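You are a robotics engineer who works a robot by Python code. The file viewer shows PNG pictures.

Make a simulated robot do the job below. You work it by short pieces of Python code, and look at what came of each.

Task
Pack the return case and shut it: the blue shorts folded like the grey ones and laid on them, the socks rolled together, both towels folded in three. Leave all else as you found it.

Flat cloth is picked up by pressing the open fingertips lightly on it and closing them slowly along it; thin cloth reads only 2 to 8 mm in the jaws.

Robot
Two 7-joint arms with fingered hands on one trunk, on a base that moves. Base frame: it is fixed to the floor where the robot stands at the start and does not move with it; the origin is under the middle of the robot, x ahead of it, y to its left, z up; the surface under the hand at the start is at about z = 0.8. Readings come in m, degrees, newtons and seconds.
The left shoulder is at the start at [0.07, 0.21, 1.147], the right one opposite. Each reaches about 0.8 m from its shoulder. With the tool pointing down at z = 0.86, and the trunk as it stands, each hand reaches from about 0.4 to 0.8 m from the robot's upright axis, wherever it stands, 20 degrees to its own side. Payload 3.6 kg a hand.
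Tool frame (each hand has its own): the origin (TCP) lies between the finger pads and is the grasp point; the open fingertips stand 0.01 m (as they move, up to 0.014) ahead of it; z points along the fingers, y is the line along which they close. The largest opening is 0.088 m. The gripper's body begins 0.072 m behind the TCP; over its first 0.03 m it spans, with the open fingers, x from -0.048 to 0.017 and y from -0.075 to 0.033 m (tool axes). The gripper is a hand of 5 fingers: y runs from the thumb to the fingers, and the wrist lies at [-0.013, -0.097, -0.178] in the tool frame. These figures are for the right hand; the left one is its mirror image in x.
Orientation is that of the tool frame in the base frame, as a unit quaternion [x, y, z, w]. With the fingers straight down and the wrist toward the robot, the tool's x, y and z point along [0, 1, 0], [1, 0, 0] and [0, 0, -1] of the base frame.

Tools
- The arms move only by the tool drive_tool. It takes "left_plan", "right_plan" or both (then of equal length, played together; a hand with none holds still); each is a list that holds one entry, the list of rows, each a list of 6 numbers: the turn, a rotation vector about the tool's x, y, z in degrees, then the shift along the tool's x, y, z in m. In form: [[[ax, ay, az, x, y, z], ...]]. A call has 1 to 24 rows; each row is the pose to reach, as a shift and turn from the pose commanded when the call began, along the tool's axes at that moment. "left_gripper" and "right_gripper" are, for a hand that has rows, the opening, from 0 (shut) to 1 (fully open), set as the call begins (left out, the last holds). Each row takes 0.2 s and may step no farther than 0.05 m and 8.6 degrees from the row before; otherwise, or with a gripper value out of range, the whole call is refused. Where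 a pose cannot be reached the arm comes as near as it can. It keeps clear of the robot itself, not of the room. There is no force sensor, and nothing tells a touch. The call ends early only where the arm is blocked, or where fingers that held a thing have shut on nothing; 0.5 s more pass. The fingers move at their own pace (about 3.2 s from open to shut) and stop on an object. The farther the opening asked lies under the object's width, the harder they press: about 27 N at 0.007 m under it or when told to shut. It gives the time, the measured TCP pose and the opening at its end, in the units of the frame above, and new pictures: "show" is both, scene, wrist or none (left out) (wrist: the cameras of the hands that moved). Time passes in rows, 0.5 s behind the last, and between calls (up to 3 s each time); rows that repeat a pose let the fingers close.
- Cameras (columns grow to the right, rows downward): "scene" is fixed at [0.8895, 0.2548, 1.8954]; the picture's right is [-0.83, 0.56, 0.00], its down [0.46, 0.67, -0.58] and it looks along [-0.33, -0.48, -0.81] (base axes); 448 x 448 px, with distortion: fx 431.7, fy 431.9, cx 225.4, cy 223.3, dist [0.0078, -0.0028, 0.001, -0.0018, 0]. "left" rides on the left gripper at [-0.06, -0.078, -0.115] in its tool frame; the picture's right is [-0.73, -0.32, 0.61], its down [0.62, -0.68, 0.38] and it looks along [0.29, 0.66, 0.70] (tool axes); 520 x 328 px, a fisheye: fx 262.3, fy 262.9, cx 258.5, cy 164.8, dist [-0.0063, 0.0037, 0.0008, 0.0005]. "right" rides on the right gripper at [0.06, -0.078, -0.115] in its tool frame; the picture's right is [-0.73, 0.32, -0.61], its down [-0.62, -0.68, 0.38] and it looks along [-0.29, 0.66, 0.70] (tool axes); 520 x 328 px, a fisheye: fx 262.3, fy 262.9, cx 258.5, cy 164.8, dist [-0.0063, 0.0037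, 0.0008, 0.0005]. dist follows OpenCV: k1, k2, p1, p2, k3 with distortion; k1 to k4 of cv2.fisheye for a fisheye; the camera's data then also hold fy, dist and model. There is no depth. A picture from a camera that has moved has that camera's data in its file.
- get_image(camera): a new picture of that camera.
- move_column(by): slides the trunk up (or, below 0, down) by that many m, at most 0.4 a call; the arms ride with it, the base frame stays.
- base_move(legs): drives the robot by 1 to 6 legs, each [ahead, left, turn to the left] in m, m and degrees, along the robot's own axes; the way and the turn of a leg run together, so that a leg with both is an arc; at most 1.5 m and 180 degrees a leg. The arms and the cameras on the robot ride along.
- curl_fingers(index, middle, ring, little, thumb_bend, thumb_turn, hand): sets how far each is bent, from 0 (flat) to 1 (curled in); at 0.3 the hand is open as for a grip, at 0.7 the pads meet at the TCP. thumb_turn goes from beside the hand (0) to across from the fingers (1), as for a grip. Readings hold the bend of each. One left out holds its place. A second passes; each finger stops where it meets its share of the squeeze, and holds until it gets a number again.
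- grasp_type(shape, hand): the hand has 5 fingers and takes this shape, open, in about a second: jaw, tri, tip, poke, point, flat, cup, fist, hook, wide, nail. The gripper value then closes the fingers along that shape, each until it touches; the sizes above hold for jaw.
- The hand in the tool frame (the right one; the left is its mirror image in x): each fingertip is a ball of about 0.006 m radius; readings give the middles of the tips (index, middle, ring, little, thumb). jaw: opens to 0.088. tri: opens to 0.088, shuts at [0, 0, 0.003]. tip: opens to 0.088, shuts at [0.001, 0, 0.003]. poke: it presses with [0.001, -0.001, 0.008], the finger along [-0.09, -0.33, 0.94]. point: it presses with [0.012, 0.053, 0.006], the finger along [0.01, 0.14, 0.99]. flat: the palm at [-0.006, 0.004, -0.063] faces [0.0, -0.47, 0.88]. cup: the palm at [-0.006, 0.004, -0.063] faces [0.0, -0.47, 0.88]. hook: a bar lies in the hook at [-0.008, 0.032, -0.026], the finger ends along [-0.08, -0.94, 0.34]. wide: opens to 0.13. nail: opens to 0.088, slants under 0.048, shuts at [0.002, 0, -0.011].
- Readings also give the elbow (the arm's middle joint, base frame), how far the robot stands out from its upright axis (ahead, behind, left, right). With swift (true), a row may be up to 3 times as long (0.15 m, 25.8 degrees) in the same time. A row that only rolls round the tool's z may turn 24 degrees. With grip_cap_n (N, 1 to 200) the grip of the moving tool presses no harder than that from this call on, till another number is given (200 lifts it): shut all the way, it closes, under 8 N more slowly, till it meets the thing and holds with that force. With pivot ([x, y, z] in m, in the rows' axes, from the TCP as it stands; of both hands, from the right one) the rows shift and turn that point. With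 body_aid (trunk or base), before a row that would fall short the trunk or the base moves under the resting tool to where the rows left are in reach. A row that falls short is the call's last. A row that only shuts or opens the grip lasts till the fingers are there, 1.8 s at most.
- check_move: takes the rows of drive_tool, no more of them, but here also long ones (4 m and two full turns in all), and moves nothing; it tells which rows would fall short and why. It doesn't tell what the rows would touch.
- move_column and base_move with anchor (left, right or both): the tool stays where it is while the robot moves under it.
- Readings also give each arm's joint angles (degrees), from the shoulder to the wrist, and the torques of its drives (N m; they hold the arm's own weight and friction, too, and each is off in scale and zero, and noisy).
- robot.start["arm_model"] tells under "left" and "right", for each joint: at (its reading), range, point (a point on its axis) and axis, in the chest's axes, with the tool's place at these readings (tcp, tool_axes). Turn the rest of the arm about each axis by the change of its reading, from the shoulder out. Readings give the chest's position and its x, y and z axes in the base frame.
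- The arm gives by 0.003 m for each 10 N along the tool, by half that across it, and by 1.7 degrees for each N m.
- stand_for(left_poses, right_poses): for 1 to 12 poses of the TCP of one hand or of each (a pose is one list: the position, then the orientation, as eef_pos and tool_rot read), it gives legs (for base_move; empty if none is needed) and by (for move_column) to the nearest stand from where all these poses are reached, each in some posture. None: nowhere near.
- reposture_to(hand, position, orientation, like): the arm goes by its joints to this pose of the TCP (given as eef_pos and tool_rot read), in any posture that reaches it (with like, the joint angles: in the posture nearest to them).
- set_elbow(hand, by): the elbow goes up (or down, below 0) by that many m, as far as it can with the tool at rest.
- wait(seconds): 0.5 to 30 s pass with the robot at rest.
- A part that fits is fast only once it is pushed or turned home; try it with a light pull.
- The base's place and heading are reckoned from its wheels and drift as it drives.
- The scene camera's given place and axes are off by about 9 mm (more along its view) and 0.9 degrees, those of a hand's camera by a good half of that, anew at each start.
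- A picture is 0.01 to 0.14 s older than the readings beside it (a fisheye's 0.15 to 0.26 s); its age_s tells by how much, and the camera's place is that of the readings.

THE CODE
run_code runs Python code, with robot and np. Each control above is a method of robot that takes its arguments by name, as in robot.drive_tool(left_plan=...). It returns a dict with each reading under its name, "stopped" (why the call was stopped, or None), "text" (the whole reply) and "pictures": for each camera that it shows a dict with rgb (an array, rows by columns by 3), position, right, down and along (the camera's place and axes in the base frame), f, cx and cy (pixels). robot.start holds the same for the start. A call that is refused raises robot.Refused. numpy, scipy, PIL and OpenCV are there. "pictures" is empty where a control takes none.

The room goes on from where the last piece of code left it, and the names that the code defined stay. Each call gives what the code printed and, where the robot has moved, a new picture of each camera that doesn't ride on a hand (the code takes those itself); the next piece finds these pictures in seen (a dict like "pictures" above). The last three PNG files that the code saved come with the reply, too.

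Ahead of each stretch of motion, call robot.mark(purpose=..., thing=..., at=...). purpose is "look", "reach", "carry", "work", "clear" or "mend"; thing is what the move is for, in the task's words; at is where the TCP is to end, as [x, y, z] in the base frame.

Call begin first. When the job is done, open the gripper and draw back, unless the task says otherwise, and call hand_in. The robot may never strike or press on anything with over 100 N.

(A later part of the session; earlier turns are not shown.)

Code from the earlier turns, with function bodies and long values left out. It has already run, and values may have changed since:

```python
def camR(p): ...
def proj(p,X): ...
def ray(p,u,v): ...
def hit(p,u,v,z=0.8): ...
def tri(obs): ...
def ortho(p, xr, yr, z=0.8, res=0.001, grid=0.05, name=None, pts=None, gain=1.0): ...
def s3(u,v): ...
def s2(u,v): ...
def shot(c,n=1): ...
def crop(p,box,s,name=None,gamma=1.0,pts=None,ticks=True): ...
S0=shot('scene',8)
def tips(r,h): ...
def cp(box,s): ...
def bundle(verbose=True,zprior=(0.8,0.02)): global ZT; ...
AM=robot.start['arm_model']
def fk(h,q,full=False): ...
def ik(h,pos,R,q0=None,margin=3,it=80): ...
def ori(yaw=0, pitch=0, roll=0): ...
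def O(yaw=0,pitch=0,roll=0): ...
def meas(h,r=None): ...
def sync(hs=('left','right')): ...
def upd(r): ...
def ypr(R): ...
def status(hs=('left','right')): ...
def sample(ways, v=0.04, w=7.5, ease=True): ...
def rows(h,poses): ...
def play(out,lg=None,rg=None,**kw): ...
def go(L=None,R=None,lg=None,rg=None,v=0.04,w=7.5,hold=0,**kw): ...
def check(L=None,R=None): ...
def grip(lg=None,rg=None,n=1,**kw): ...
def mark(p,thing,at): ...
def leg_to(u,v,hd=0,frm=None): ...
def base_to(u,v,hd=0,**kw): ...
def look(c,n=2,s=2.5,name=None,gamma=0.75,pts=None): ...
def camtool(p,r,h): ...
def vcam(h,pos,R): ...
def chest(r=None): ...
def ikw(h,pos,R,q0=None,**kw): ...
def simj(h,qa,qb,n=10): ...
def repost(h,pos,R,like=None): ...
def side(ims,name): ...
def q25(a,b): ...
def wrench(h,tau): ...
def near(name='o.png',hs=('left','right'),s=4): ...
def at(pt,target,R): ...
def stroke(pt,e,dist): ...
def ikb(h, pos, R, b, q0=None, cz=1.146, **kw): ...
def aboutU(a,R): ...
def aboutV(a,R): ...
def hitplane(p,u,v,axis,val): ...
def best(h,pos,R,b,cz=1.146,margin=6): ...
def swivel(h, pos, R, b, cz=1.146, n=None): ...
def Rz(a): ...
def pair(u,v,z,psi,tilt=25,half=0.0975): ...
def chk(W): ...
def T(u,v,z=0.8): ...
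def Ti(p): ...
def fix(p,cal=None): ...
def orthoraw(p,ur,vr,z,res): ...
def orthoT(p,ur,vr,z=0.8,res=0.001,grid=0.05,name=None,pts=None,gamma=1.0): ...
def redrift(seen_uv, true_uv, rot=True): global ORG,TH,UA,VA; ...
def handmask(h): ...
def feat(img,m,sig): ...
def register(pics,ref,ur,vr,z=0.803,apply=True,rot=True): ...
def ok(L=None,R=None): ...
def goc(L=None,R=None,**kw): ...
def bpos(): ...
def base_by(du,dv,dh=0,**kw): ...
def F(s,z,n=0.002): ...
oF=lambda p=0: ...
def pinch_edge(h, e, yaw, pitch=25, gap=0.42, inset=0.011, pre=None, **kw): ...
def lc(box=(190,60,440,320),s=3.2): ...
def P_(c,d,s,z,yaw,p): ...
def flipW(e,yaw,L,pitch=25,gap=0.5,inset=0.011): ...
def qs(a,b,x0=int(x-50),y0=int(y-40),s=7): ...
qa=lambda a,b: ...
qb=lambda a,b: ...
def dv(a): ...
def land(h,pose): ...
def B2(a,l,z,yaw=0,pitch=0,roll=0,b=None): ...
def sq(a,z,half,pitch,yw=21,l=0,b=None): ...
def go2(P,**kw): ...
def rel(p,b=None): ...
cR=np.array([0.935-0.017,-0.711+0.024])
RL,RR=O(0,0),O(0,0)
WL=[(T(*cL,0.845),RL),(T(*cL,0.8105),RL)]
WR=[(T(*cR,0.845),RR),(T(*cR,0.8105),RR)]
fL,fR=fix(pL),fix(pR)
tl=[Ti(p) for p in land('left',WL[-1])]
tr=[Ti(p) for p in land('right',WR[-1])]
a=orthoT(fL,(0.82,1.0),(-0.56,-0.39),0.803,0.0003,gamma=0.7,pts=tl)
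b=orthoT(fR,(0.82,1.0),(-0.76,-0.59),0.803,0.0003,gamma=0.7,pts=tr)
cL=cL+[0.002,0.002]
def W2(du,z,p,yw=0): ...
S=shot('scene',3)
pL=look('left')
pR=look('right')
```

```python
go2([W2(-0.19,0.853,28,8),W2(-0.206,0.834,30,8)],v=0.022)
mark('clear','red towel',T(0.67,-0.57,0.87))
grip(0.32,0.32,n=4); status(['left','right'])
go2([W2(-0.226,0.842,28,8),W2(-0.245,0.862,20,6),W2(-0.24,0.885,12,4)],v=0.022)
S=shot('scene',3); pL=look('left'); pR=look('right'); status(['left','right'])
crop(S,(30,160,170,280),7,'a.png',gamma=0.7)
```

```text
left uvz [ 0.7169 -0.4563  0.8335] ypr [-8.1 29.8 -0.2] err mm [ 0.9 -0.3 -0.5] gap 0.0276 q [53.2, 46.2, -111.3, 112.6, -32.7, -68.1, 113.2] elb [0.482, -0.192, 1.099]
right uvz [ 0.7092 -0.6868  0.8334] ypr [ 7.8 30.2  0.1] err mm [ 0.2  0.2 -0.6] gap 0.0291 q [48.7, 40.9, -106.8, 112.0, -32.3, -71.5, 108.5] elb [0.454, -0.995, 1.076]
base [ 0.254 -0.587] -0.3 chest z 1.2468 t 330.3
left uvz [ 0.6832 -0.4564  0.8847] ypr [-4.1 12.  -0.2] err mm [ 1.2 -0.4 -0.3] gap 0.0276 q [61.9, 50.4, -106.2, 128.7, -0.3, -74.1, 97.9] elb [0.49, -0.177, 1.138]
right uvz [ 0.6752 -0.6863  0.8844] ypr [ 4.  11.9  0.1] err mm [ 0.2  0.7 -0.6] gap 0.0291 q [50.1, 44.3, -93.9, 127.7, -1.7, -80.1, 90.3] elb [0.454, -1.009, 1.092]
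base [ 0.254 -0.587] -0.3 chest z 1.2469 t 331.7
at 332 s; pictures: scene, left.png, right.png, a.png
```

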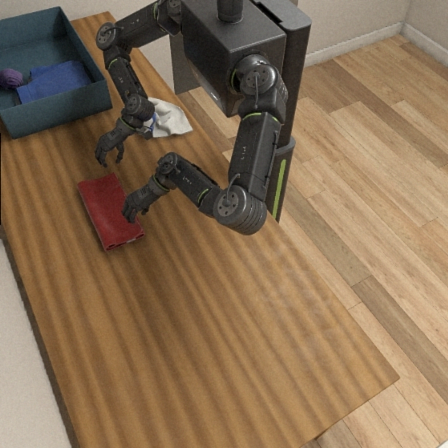

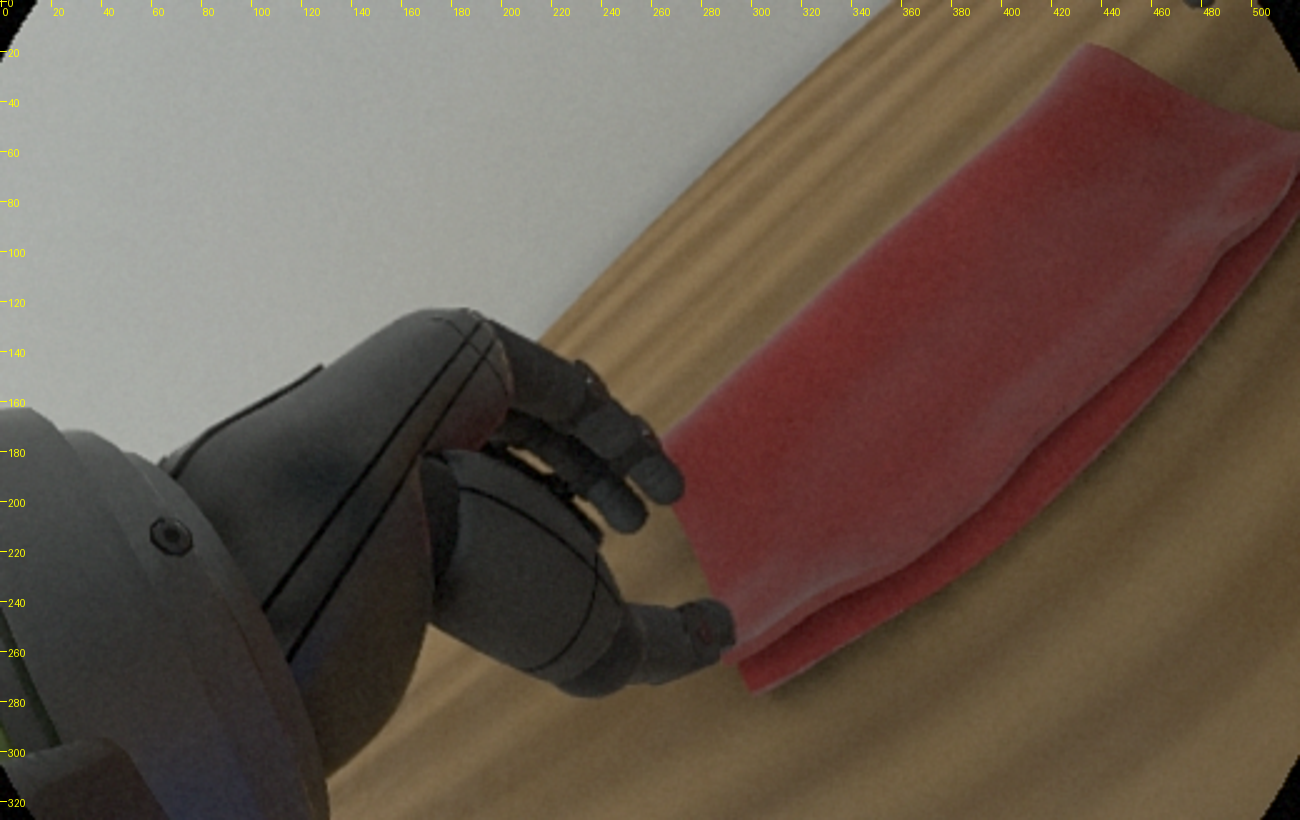

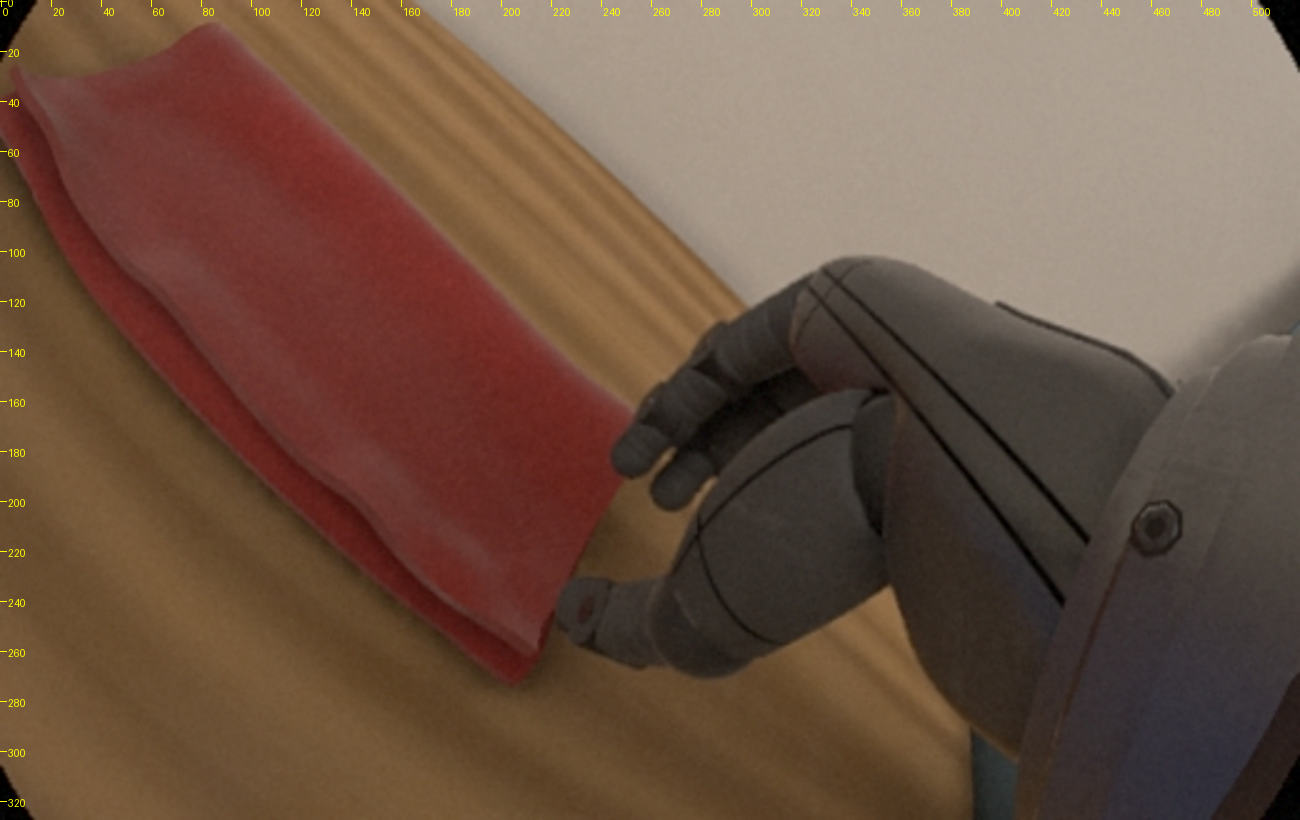

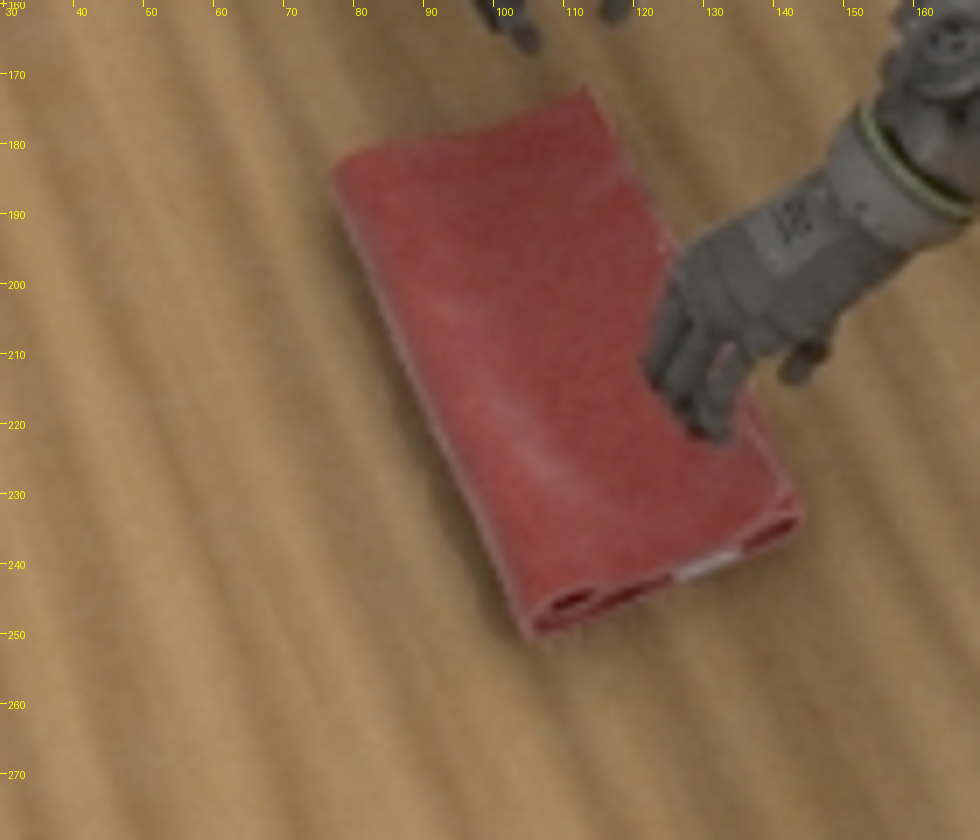

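```python
fL,fR=fix(pL),fix(pR)
print('near fold L',[Ti(hit(fL,*q25(*a),0.81)).round(3) for a in [(755,692),(900,612),(1100,450),(1250,280)]])
print('near fold R',[Ti(hit(fR,*q25(*a),0.81)).round(3) for a in [(513,686),(380,590),(200,420),(60,260)]])
X,res=tri([(fL,*q25(1087,42)),(fR,*q25(660,430))]); print('far right?',Ti(X),res)
print('far fold L',[Ti(hit(fL,*q25(*a),0.82)).round(3) for a in [(668,435),(850,265),(1085,44)]])
print('far fold R',[Ti(hit(fR,*q25(*a),0.82)).round(3) for a in [(630,408),(400,190),(213,23)]])
S=shot('scene',6); orthoT(fix(S),(0.62,0.87),(-0.76,-0.39),0.812,0.0005,name='a.png',gamma=0.7); crop(S,(95,220,155,260),16,'b.png',gamma=0.6)
for b in [(0.27,-1.17,-45),(0.27,-1.22,-35),(0.27,-1.25,-30),(0.25,-1.2,-45)]:
  for cz in (1.2,1.25):
    print(b,cz)
    for (v,z,p,yl,yr) in [(-1.56,1.06,10,-80,-50),(-1.56,0.94,10,-80,-50),(-1.46,0.825,20,-80,-55),(-1.43,0.88,10,-80,-55)]:
        print('    ',(v,z,p),swivel('left',T(0.825,v,z),O(yl,p),b,cz=cz),swivel('right',T(0.645,v,z),O(yr,p),b,cz=cz))
```

```text
near fold L [array([ 0.683, -0.428,  0.81 ]), array([ 0.675, -0.482,  0.81 ]), array([ 0.67, -0.56,  0.81]), array([ 0.67 , -0.639,  0.81 ])]
near fold R [array([ 0.668, -0.707,  0.81 ]), array([ 0.667, -0.657,  0.81 ]), array([ 0.668, -0.584,  0.81 ]), array([ 0.668, -0.51 ,  0.81 ])]
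far right? [ 0.79361388 -0.71022795  0.8297    ] [0.0004 0.0004]
far fold L [array([ 0.806, -0.443,  0.82 ]), array([ 0.807, -0.552,  0.82 ]), array([ 0.806, -0.72 ,  0.82 ])]
far fold R [array([ 0.805, -0.697,  0.82 ]), array([ 0.808, -0.557,  0.82 ]), array([ 0.803, -0.419,  0.82 ])]
(0.27, -1.17, -45) 1.2
     (-1.56, 1.06, 10) [(43, [100, 36, -103, 78, 92, -38, 9], [0.77, -1.15, 1.24])] [(7, [114, 19, -113, 109, 59, -74, 103], [0.32, -1.62, 1.31])]
     (-1.56, 0.94, 10) [(49, [82, 35, -96, 74, 79, -32, 10], [0.76, -1.15, 1.16])] [(8, [98, 16, -118, 105, 41, -73, 111], [0.34, -1.62, 1.23])]
     (-1.46, 0.825, 20) [(59, [53, 50, -81, 85, 58, -13, 10], [0.75, -1.05, 1.07])] [(6, [7, -9, -48, 95, -48, -75, 58], [0.26, -1.36, 0.91])]
     (-1.43, 0.88, 10) [(45, [77, 56, -102, 95, 67, -22, 17], [0.77, -1.04, 1.15])] [(1, [99, -11, -128, 101, 51, -80, 138], [0.44, -1.52, 1.23])]
(0.27, -1.17, -45) 1.25
     (-1.56, 1.06, 10) [(45, [91, 36, -98, 78, 85, -36, 11], [0.77, -1.15, 1.25])] [(7, [107, 18, -115, 108, 51, -74, 107], [0.33, -1.62, 1.33])]
     (-1.56, 0.94, 10) [(43, [81, 32, -104, 70, 82, -23, 10], [0.76, -1.17, 1.2])] [(9, [91, 15, -120, 101, 35, -72, 114], [0.35, -1.62, 1.24])]
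     (-1.46, 0.825, 20) [(55, [56, 45, -92, 76, 46, -3, 26], [0.75, -1.07, 1.12])] [(14, [6, -9, -47, 86, -52, -67, 65], [0.26, -1.35, 0.95])]
     (-1.43, 0.88, 10) [(48, [43, 50, -62, 89, 63, -33, -2], [0.74, -1.03, 1.1])] [(0, [89, -11, -130, 95, 43, -81, 137], [0.44, -1.52, 1.23])]
(0.27, -1.22, -35) 1.2
     (-1.56, 1.06, 10) [(43, [99, 28, -101, 77, 96, -38, 4], [0.75, -1.15, 1.24])] [(1, [120, 23, -118, 120, 61, -80, 116], [0.36, -1.66, 1.33])]
     (-1.56, 0.94, 10) [(46, [85, 27, -101, 73, 86, -29, 4], [0.75, -1.16, 1.17])] [(1, [104, 19, -126, 117, 44, -80, 126], [0.4, -1.66, 1.26])]
     (-1.46, 0.825, 20) [(46, [67, 43, -101, 83, 74, -5, 1], [0.74, -1.06, 1.1])] [(1, [2, -8, -47, 101, -55, -80, 62], [0.27, -1.4, 0.9])]
     (-1.43, 0.88, 10) [(39, [49, 45, -60, 93, 68, -42, -7], [0.72, -1.03, 1.06])] [(0, [104, -13, -133, 107, 60, -81, 151], [0.5, -1.52, 1.25])]
(0.27, -1.22, -35) 1.25
     (-1.56, 1.06, 10) [(46, [92, 28, -100, 77, 90, -35, 5], [0.75, -1.15, 1.26])] [(2, [115, 21, -122, 120, 55, -79, 121], [0.38, -1.66, 1.36])]
     (-1.56, 0.94, 10) [(36, [84, 24, -111, 69, 92, -20, 1], [0.74, -1.17, 1.21])] [(1, [96, 18, -126, 113, 37, -80, 127], [0.41, -1.66, 1.26])]
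     (-1.46, 0.825, 20) [(44, [63, 38, -103, 73, 1, 2, 73], [0.73, -1.08, 1.13])] [(8, [0, -8, -45, 92, -58, -73, 69], [0.26, -1.39, 0.95])]
     (-1.43, 0.88, 10) [(48, [50, 44, -70, 87, 70, -33, -10], [0.72, -1.04, 1.1])] [(1, [96, -16, -137, 101, 55, -80, 153], [0.5, -1.52, 1.26])]
(0.27, -1.25, -30) 1.2
     (-1.56, 1.06, 10) [(43, [98, 26, -100, 77, 98, -38, 1], [0.74, -1.15, 1.24])] [(1, [126, 22, -123, 125, 66, -80, 124], [0.39, -1.67, 1.36])]
     (-1.56, 0.94, 10) [(43, [86, 24, -104, 74, 91, -28, 0], [0.74, -1.16, 1.18])] [(2, [111, 16, -132, 121, 49, -79, 137], [0.45, -1.66, 1.29])]
     (-1.46, 0.825, 20) [(33, [75, 38, -114, 82, 14, 1, 67], [0.73, -1.08, 1.12])] [(0, [-3, -10, -44, 102, -61, -81, 63], [0.27, -1.41, 0.9])]
     (-1.43, 0.88, 10) [(39, [51, 43, -64, 92, 71, -42, -12], [0.7, -1.03, 1.06])] [(1, [107, -17, -135, 109, 66, -80, 157], [0.52, -1.51, 1.27])]
(0.27, -1.25, -30) 1.25
     (-1.56, 1.06, 10) [(46, [93, 26, -100, 77, 94, -35, 1], [0.74, -1.15, 1.26])] [(2, [120, 19, -127, 125, 59, -79, 130], [0.42, -1.67, 1.39])]
     (-1.56, 0.94, 10) [(36, [58, 20, -64, 69, 66, -45, -11], [0.7, -1.16, 1.11])] [(1, [102, 15, -134, 117, 42, -80, 139], [0.46, -1.67, 1.29])]
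     (-1.46, 0.825, 20) [(41, [65, 35, -106, 72, 4, 5, 70], [0.72, -1.09, 1.13])] [(5, [-3, -8, -44, 94, -61, -76, 71], [0.26, -1.41, 0.95])]
     (-1.43, 0.88, 10) [(49, [53, 42, -74, 86, 75, -32, -15], [0.7, -1.04, 1.11])] [(1, [98, -18, -139, 103, 60, -80, 158], [0.53, -1.51, 1.27])]
(0.25, -1.2, -45) 1.2
     (-1.56, 1.06, 10) [(43, [100, 41, -104, 80, 96, -38, 5], [0.75, -1.15, 1.24])] [(4, [113, 13, -111, 105, 60, -77, 105], [0.32, -1.63, 1.31])]
     (-1.56, 0.94, 10) [(50, [83, 40, -97, 77, 83, -30, 5], [0.75, -1.16, 1.16])] [(5, [97, 10, -117, 102, 43, -76, 113], [0.35, -1.63, 1.23])]
     (-1.46, 0.825, 20) [(50, [64, 54, -97, 85, 71, -4, 5], [0.74, -1.07, 1.11])] [(6, [8, -14, -50, 89, -52, -75, 61], [0.26, -1.37, 0.91])]
     (-1.43, 0.88, 10) [(42, [42, 56, -54, 94, 70, -39, -6], [0.72, -1.03, 1.07])] [(1, [97, -17, -127, 95, 54, -80, 136], [0.43, -1.52, 1.22])]
(0.25, -1.2, -45) 1.25
     (-1.56, 1.06, 10) [(45, [92, 41, -99, 80, 89, -36, 6], [0.75, -1.15, 1.25])] [(5, [106, 12, -113, 105, 53, -76, 109], [0.34, -1.63, 1.33])]
     (-1.56, 0.94, 10) [(40, [83, 36, -107, 72, 88, -21, 4], [0.75, -1.17, 1.21])] [(7, [90, 9, -119, 98, 37, -74, 114], [0.35, -1.63, 1.24])]
     (-1.46, 0.825, 20) [(52, [57, 49, -95, 75, -5, 2, 77], [0.73, -1.08, 1.13])] [(9, [6, -14, -49, 80, -55, -68, 68], [0.26, -1.37, 0.96])]
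     (-1.43, 0.88, 10) [(51, [44, 55, -64, 88, 72, -30, -9], [0.72, -1.04, 1.12])] [(1, [88, -17, -130, 89, 47, -80, 136], [0.43, -1.52, 1.22])]
at 332 s; pictures: a.png, b.png
```

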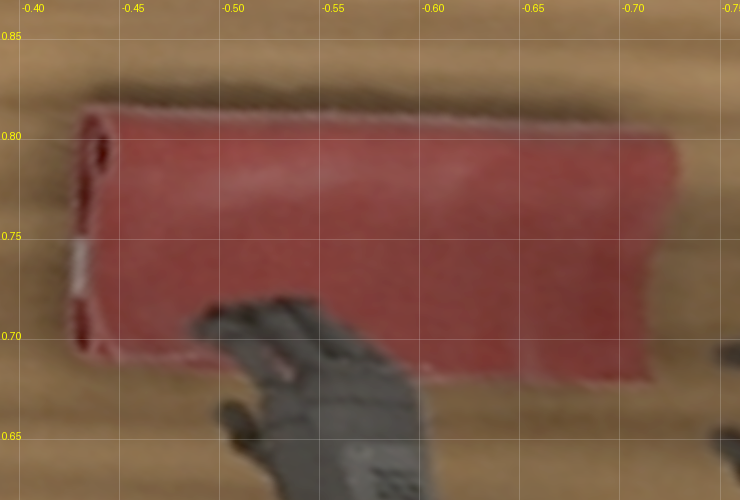

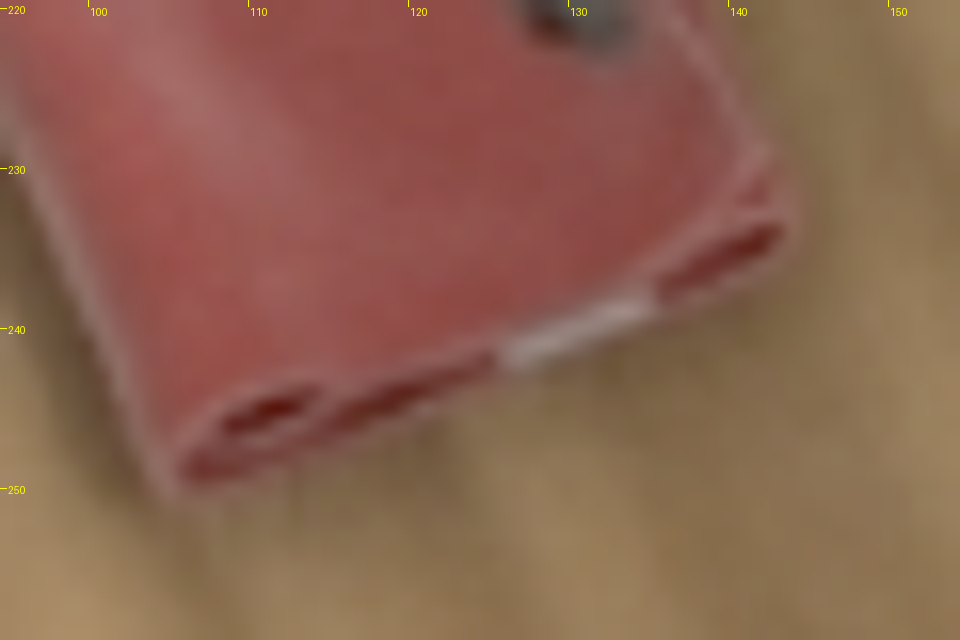

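```python
res=[]
for b in [(u,v,h) for u in (0.2,0.26) for v in (-1.0,-1.07,-1.14) for h in (-30,-40,-50,-60)]:
  for cz in (1.2,1.25):
    m=[]
    for (v,z,p,yl,yr) in [(-1.57,1.05,0,-80,-50),(-1.57,0.925,0,-80,-50),(-1.475,0.825,15,-80,-55),(-1.44,0.88,5,-80,-55)]:
        a=swivel('left',T(0.84,v,z),O(yl,p),b,cz=cz); 
        q,e,el=ikb('right',T(0.67,v,z),O(yr,p),b,[80,30,-105,100,35,-60,95],cz=cz,margin=0,it=60)
        rg=np.array(AM['right']['range']); mr=int(np.minimum(np.array(q)-rg[:,0],rg[:,1]-np.array(q)).min()) if e<0.002 else -1
        m+=[a[0][0] if a else -1,mr]
    res.append((min(m),b,cz,m,el))
for r_ in sorted(res,key=lambda a:-a[0])[:12]: print(r_)
```

```text
(10, (0.26, -1.07, -60), 1.25, [34, 19, 30, 15, 58, 10, 47, 11], [0.33, -1.43, 1.15])
(9, (0.26, -1.07, -60), 1.2, [33, 15, 39, 17, 59, 14, 50, 9], [0.33, -1.45, 1.13])
(6, (0.26, -1.14, -60), 1.25, [37, 12, 44, 16, 62, 6, 51, 6], [0.35, -1.48, 1.14])
(1, (0.26, -1.14, -60), 1.2, [31, 9, 42, 17, 59, 6, 50, 1], [0.35, -1.49, 1.12])
(0, (0.26, -1.14, -40), 1.2, [27, 2, 16, 10, 53, 0, 41, 1], [0.42, -1.54, 1.19])
(0, (0.26, -1.14, -50), 1.2, [35, 5, 42, 13, 59, 0, 49, 0], [0.38, -1.52, 1.15])
(0, (0.26, -1.14, -50), 1.25, [35, 8, 44, 17, 52, 5, 40, 0], [0.37, -1.51, 1.14])
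(-1, (0.2, -1.0, -30), 1.2, [-1, 15, -1, 27, -1, 15, -1, 10], [0.34, -1.46, 1.15])
(-1, (0.2, -1.0, -30), 1.25, [-1, 20, -1, 32, -1, 20, -1, 14], [0.35, -1.45, 1.17])
(-1, (0.2, -1.0, -40), 1.2, [-1, 18, -1, 29, -1, 20, -1, 14], [0.33, -1.43, 1.14])
(-1, (0.2, -1.0, -40), 1.25, [-1, 22, -1, 34, -1, 26, -1, 19], [0.33, -1.41, 1.16])
(-1, (0.2, -1.0, -50), 1.2, [-1, -1, -1, -1, -1, 17, -1, 18], [0.32, -1.38, 1.13])
at 332 s; pictures: none, as the robot has not moved
```

```python
u0,v0,h0=bpos()
pp=[T(u0+a,v0+l,0.8) for a in (-0.15,-0.1,-0.05,0) for l in (-0.1,-0.05,0,0.05,0.1)]
crop(S,(220,60,330,260),5,'a.png',gamma=0.6,pts=proj(fix(S),pp))
crop(S0,(250,150,448,400),4,'b.png',gamma=0.6)
```

```text
at 332 s; pictures: a.png, b.png
```

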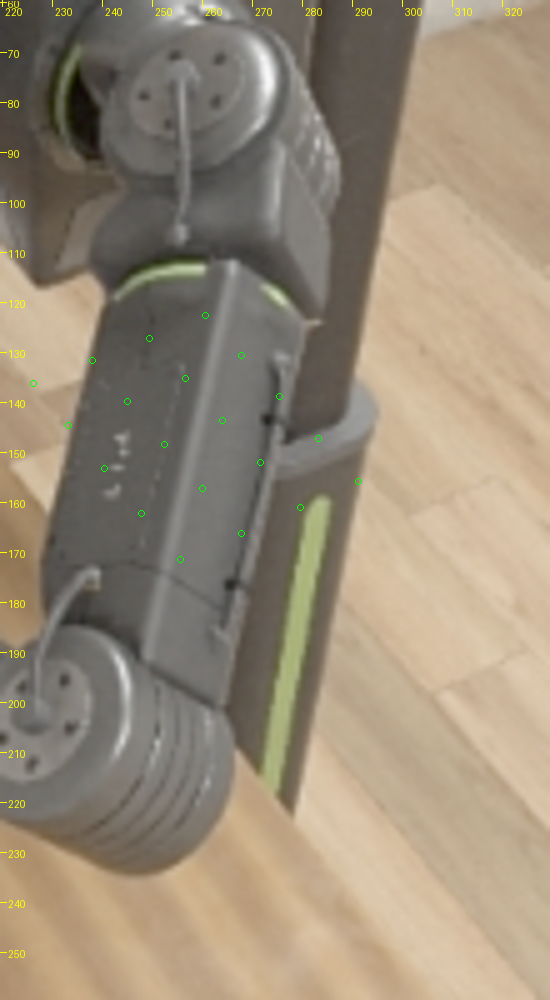

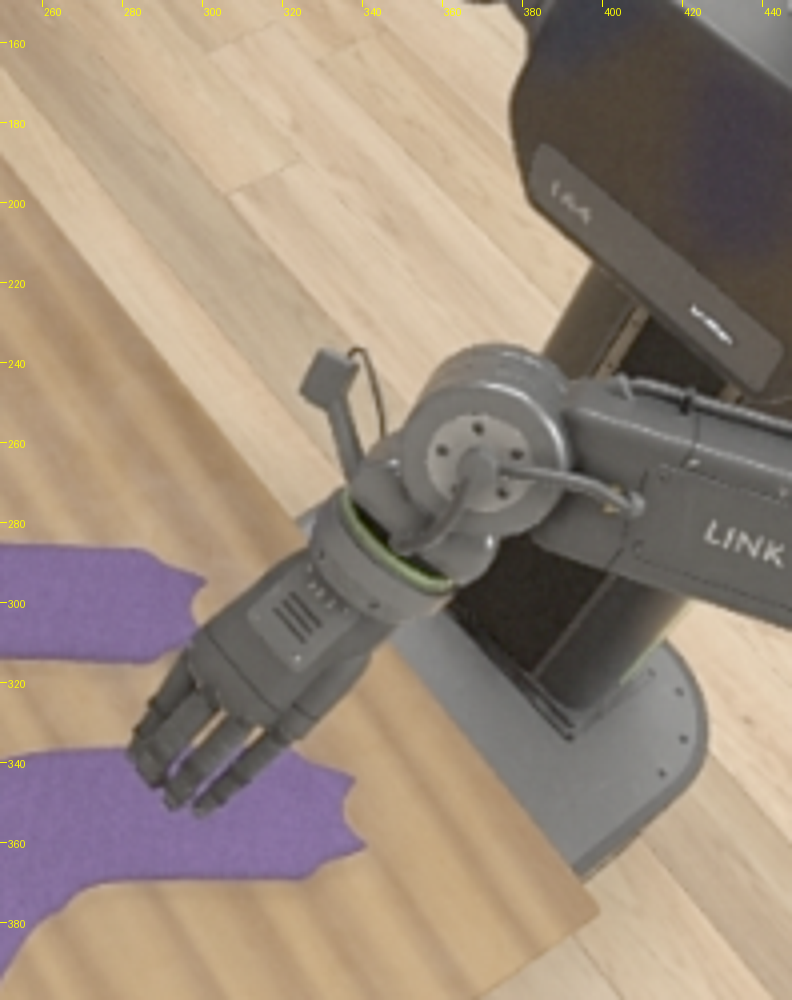

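```python
res=[]
rgR=np.array(AM['right']['range'])
for h in (-45,-52,-60,-68):
  off=-0.08*np.cos(np.radians(h))-0.11*np.sin(np.radians(h)); u=round(0.278-off,3)
  for v in (-1.04,-1.08,-1.12,-1.16):
   b=(u,v,h)
   for cz in (1.22,1.25):
    m=[]
    for (vv,z,p,yl,yr) in [(-1.56,1.04,0,-80,-50),(-1.565,0.925,5,-80,-50),(-1.475,0.825,15,-80,-52),(-1.44,0.88,5,-80,-50)]:
        a=swivel('left',T(0.835,vv,z),O(yl,p+5),b,cz=cz)
        q,e,el=ikb('right',T(0.668,vv,z),O(yr,p),b,[80,20,-105,100,35,-60,95],cz=cz,margin=0,it=80)
        mr=int(np.minimum(np.array(q)-rgR[:,0],rgR[:,1]-np.array(q)).min()) if e<0.002 else -1
        m+=[a[0][0] if a else -1,mr]
    res.append((min(m),b,cz,m,q,el))
for r_ in sorted(res,key=lambda a:-a[0])[:12]: print(r_)
```

```text
(14, (np.float64(0.241), -1.08, -52), 1.25, [37, 17, 23, 26, 43, 18, 48, 14], [74, -3, -108, 72, 33, -67, 96], [0.33, -1.46, 1.16])
(11, (np.float64(0.241), -1.08, -52), 1.22, [39, 14, 32, 24, 38, 15, 43, 11], [77, -2, -106, 76, 36, -70, 95], [0.33, -1.47, 1.14])
(9, (np.float64(0.241), -1.12, -52), 1.25, [42, 12, 46, 21, 49, 13, 49, 9], [73, -7, -108, 74, 32, -72, 99], [0.34, -1.49, 1.15])
(7, (np.float64(0.241), -1.12, -52), 1.22, [38, 11, 49, 18, 43, 10, 44, 7], [76, -5, -106, 78, 35, -74, 98], [0.34, -1.5, 1.14])
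(5, (np.float64(0.241), -1.16, -52), 1.25, [42, 8, 41, 16, 54, 9, 52, 5], [71, -10, -108, 75, 32, -76, 102], [0.36, -1.51, 1.15])
(5, (np.float64(0.223), -1.04, -60), 1.22, [25, 6, 9, 5, 38, 5, 44, 7], [75, -16, -106, 54, 42, -58, 81], [0.31, -1.39, 1.14])
(5, (np.float64(0.223), -1.08, -60), 1.22, [37, 10, 44, 10, 45, 5, 46, 6], [75, -17, -106, 59, 39, -63, 86], [0.31, -1.42, 1.14])
(4, (np.float64(0.257), -1.12, -45), 1.25, [40, 9, 38, 16, 43, 7, 47, 4], [73, 5, -108, 87, 30, -77, 105], [0.37, -1.52, 1.15])
(3, (np.float64(0.223), -1.12, -60), 1.22, [39, 11, 52, 10, 52, 3, 48, 4], [74, -19, -106, 62, 37, -68, 90], [0.32, -1.45, 1.14])
(2, (np.float64(0.257), -1.12, -45), 1.22, [39, 7, 41, 14, 38, 4, 42, 2], [77, 6, -106, 90, 33, -79, 104], [0.37, -1.53, 1.14])
(2, (np.float64(0.241), -1.16, -52), 1.22, [40, 6, 46, 13, 47, 5, 46, 2], [75, -9, -106, 79, 34, -79, 101], [0.36, -1.52, 1.13])
(2, (np.float64(0.223), -1.08, -60), 1.25, [40, 10, 38, 7, 52, 2, 51, 4], [71, -19, -108, 54, 37, -60, 86], [0.32, -1.41, 1.15])
at 332 s; pictures: none, as the robot has not moved
```

```python
def pinch2(eL,yL,eR,yR,pitch=12,gap=0.52,inset=0.011,zt=0.0,pre=None):
    out={}; W={}; cs={}
    for h,e,yaw in (('left',eL,yL),('right',eR,yR)):
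        d=dv(yaw); y=gap*0.044+0.006; p=np.radians(pitch); R=O(yaw,pitch)
        c=np.array(e)+d*(-inset+y*np.cos(p)-0.003*np.sin(p)); z0=zt+0.8075+y*np.sin(p)+0.003*np.cos(p); z1=zt+0.8107+0.009*np.sin(p)
        W[h]=((pre or {}).get(h,[]))+[(T(*(c-0.004*d),z0+0.032),R),(T(*c,z0),R)]; cs[h]=c
        n=int(np.ceil(gap*16)); out[h]=[(T(*c,z),R) for z in np.linspace(z0,z1,n+1)[1:].tolist()+[z1]*2]
    goc(L=W['left'],R=W['right'],lg=gap,rg=gap,v=[0.03]*(len(W['left'])-1)+[0.014])
    play(out,lg=0,rg=0)
    return cs['left'],cs['right']
mark('reach','red towel',T(0.69,-0.485,0.812))
cL,cR=pinch2((0.675,-0.484),0,(0.666,-0.662),36,pitch=11,gap=0.52,inset=0.012)
status(['left','right'])
mark('carry','red towel',T(0.75,-1.48,0.825))
goc(L=[(T(*cL,0.84),O(0,8)),(T(cL[0]+0.04,cL[1],0.90),O(0,4)),(T(cL[0]+0.09,cL[1],0.96),O(0,0))],R=[(T(*cR,0.84),O(36,8)),(T(cR[0]+0.04,cR[1],0.90),O(36,4)),(T(cR[0]+0.09,cR[1],0.96),O(36,0))],v=[0.02,0.03,0.035])
S=shot('scene',3); pL=look('left'); pR=look('right'); status(['left','right'])
crop(S,(20,130,160,270),7,'a.png',gamma=0.7)
```

```text
left uvz [ 0.6924 -0.4854  0.8168] ypr [-0.1 11.4  0.1] err mm [ 1.6 -1.4  4.4] gap 0.0 q [54.9, 39.0, -106.7, 113.9, -4.2, -74.9, 104.1] elb [0.506, -0.224, 1.093]
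right uvz [ 0.6795 -0.6518  0.8167] ypr [35.7 11.6 -0. ] err mm [0.7 0.9 4.3] gap 0.0 q [52.5, 44.1, -101.4, 112.2, -2.8, -41.4, 74.6] elb [0.458, -1.008, 1.096]
base [ 0.253 -0.587] -0.3 chest z 1.2467 t 338.3
left uvz [ 0.782  -0.4841  0.9595] ypr [-0.2 -0.   0. ] err mm [ 1.2 -0.1 -0.5] gap 0.0 q [77.0, 40.1, -94.7, 111.6, 38.7, -73.2, 81.4] elb [0.548, -0.222, 1.188]
right uvz [ 0.7693 -0.6528  0.9603] ypr [36.   0.2  0.1] err mm [ 0.5 -0.1  0.3] gap 0.0 q [85.5, 39.7, -104.5, 109.0, 52.4, -46.4, 49.3] elb [0.524, -0.992, 1.22]
base [ 0.253 -0.587] -0.3 chest z 1.2473 t 340.3
at 341 s; pictures: scene, left.png, right.png, a.png
```

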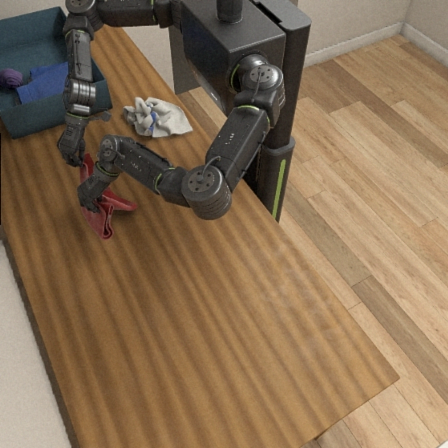

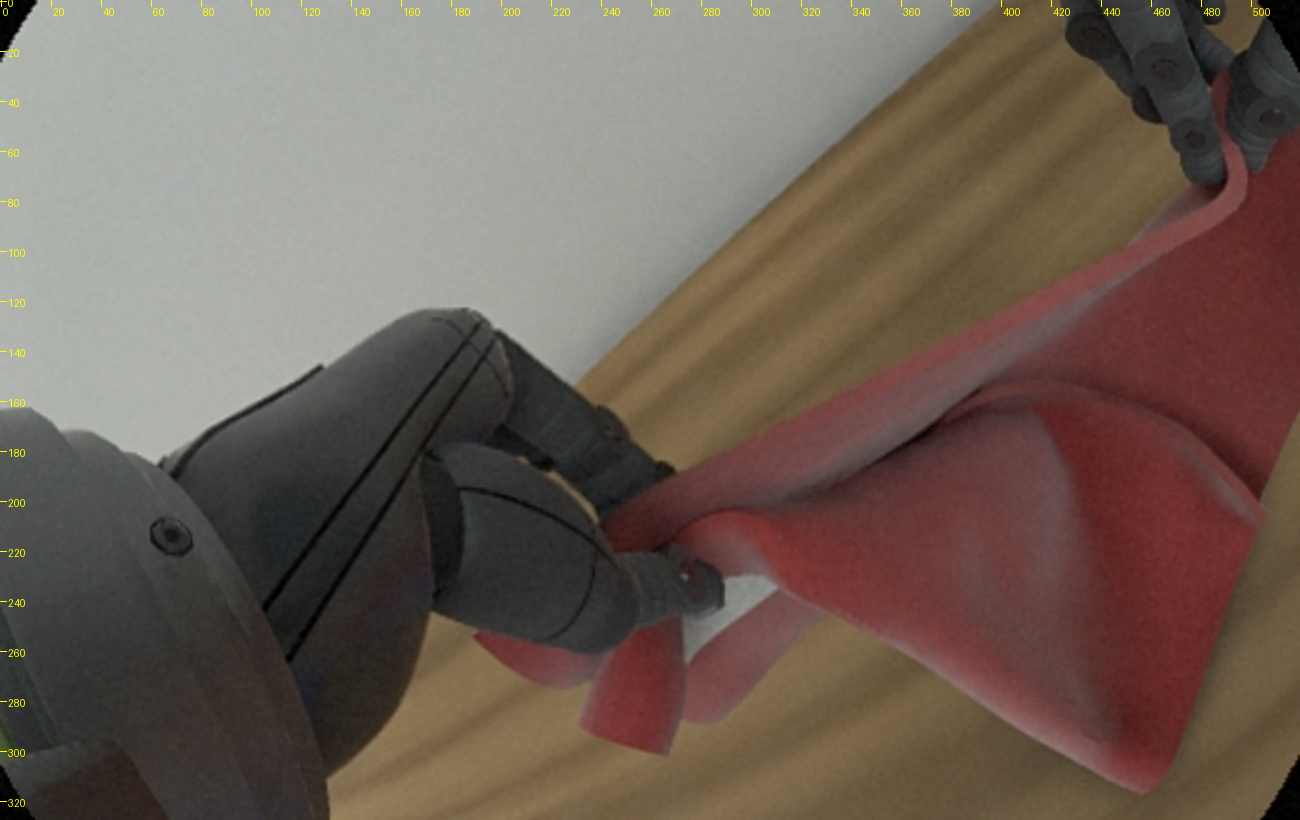

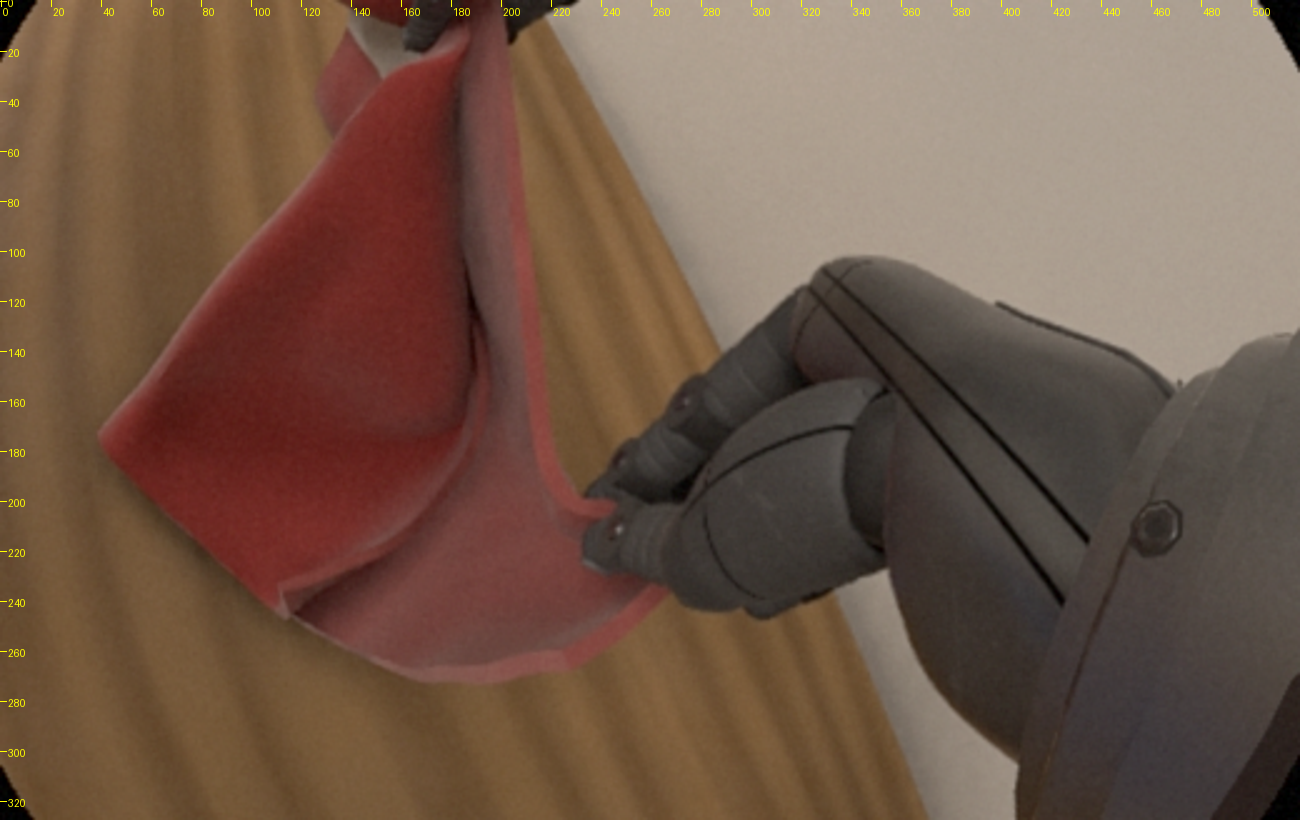

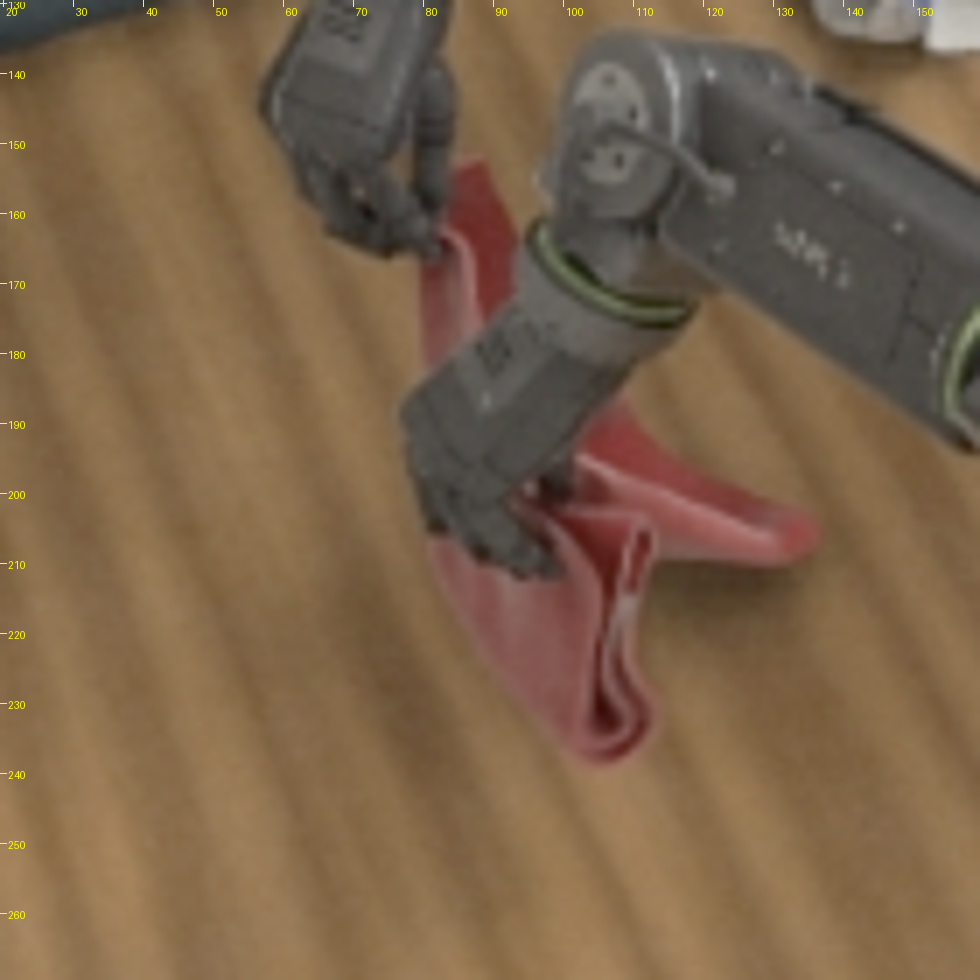

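```python
S=shot('scene',3); pL=look('left'); pR=look('right')
fL,fR=fix(pL),fix(pR)
for nm,a,b in [('F1 right corner',(1148,793),(100,437)),('inner hem right corner',(1262,515),(283,590))]:
    X,res=tri([(fL,*q25(*a)),(fR,*q25(*b))]); print(nm,Ti(X).round(3),res)
crop(S,(50,140,160,250),8,'a.png',gamma=0.7)
```

```text
F1 right corner [ 0.66  -0.545  0.806] [0.001 0.001]
inner hem right corner [ 0.714 -0.628  0.845] [0. 0.]
at 341 s; pictures: left.png, right.png, a.png
```

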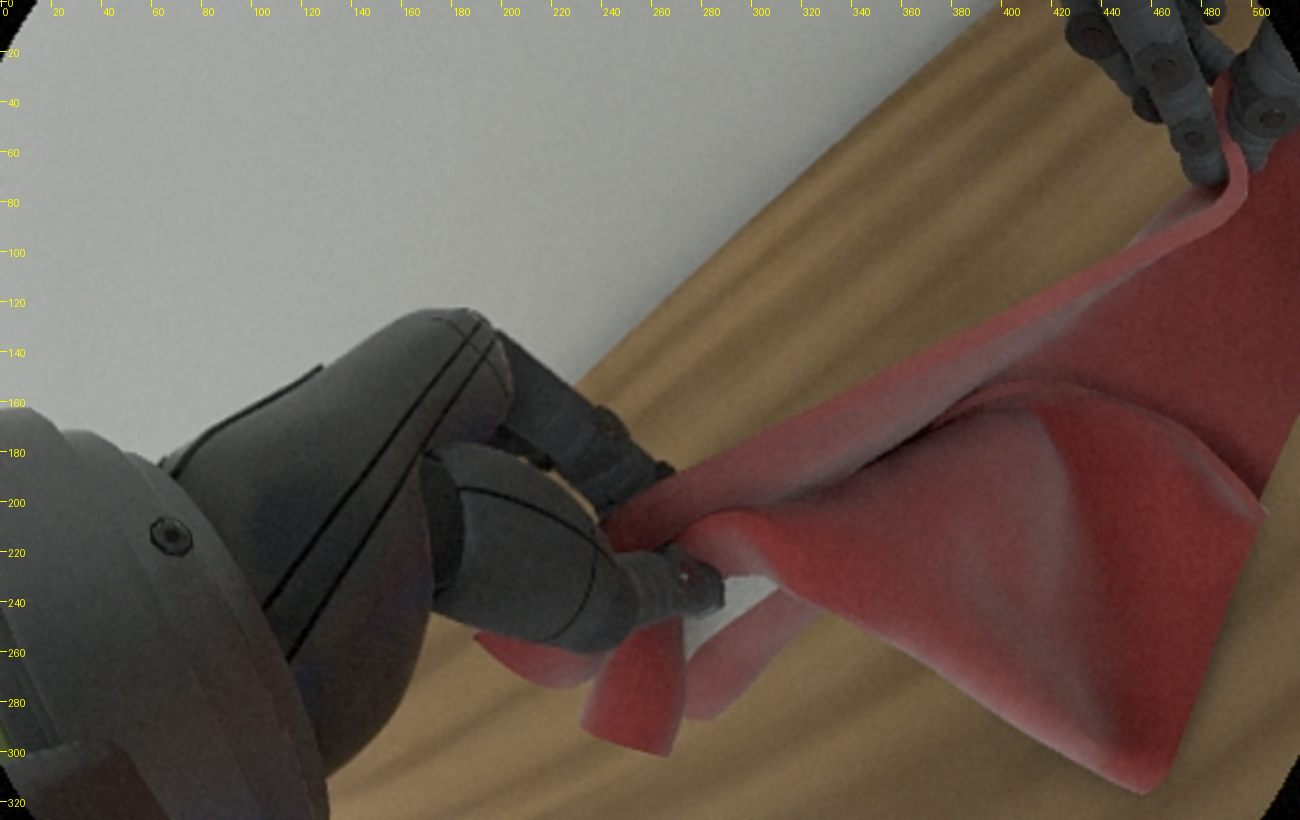

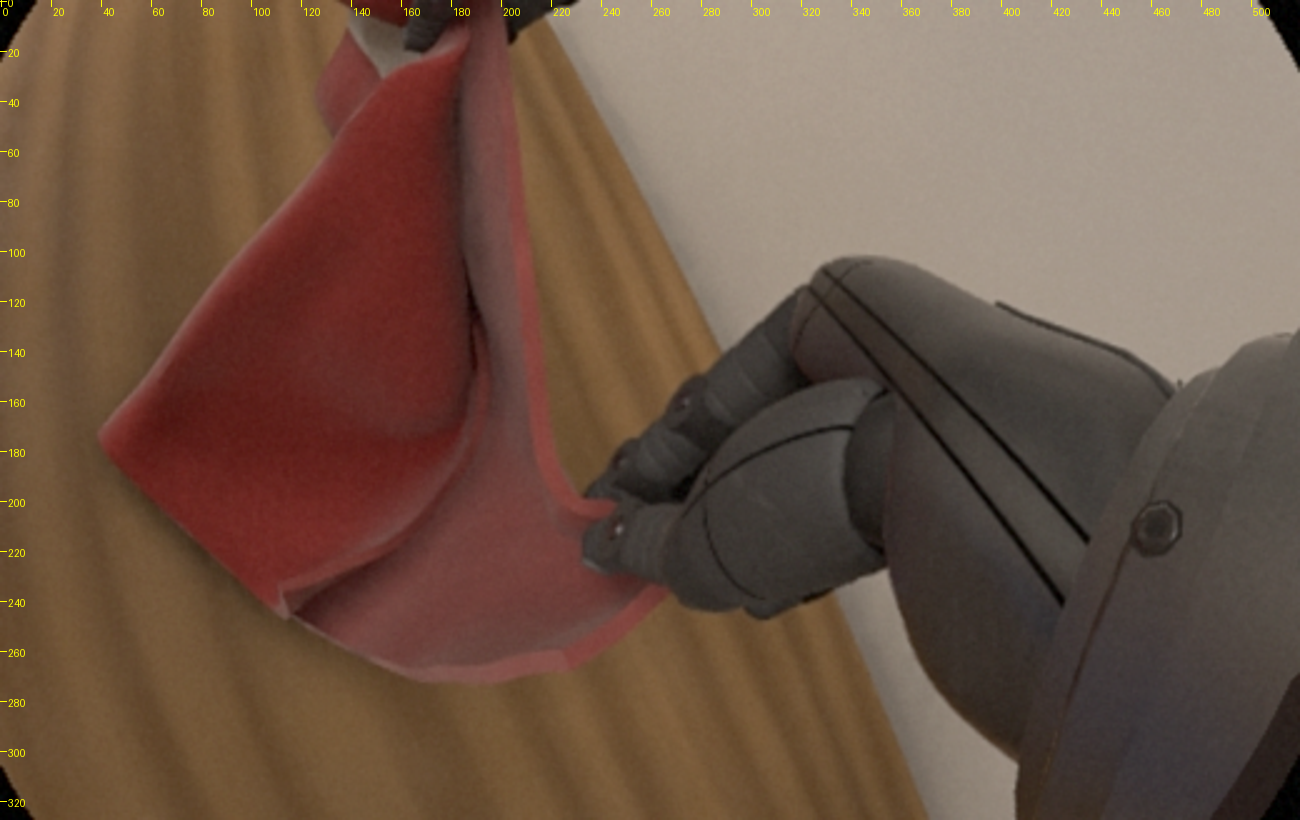

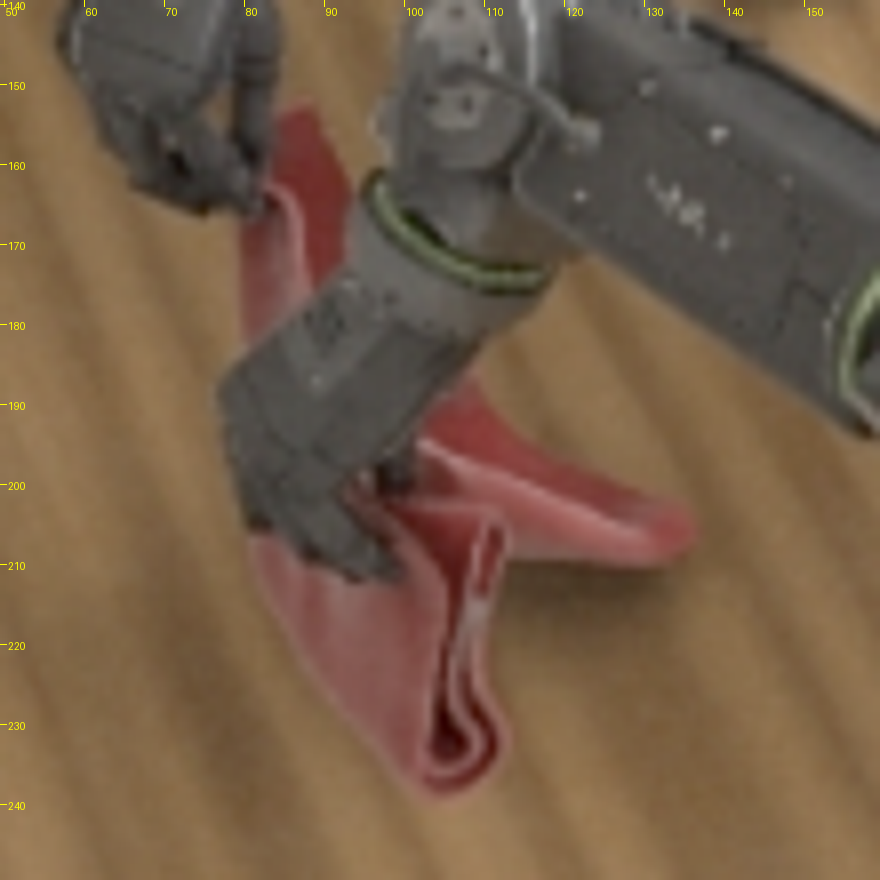

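```python
mark('mend','red towel',T(0.685,-0.327,0.828))
pts=[(0.787,-0.43,0.935,2),(0.768,-0.385,0.90,8),(0.722,-0.346,0.862,14),(0.686,-0.327,0.830,16)]
WL=[(T(u,v,z),O(0,p)) for u,v,z,p in pts]; WR=[(T(u-0.014,v-0.169,z+0.002),O(yw,p)) for (u,v,z,p),yw in zip(pts,(34,30,26,24))]
print(ok(WL,WR))
goc(L=WL[:2],R=WR[:2],v=0.025)
S=shot('scene',3); pL=look('left'); pR=look('right'); crop(S,(60,170,180,290),8,'a.png',gamma=0.7)
```

```text
True
at 343 s; pictures: scene, left.png, right.png, a.png
```

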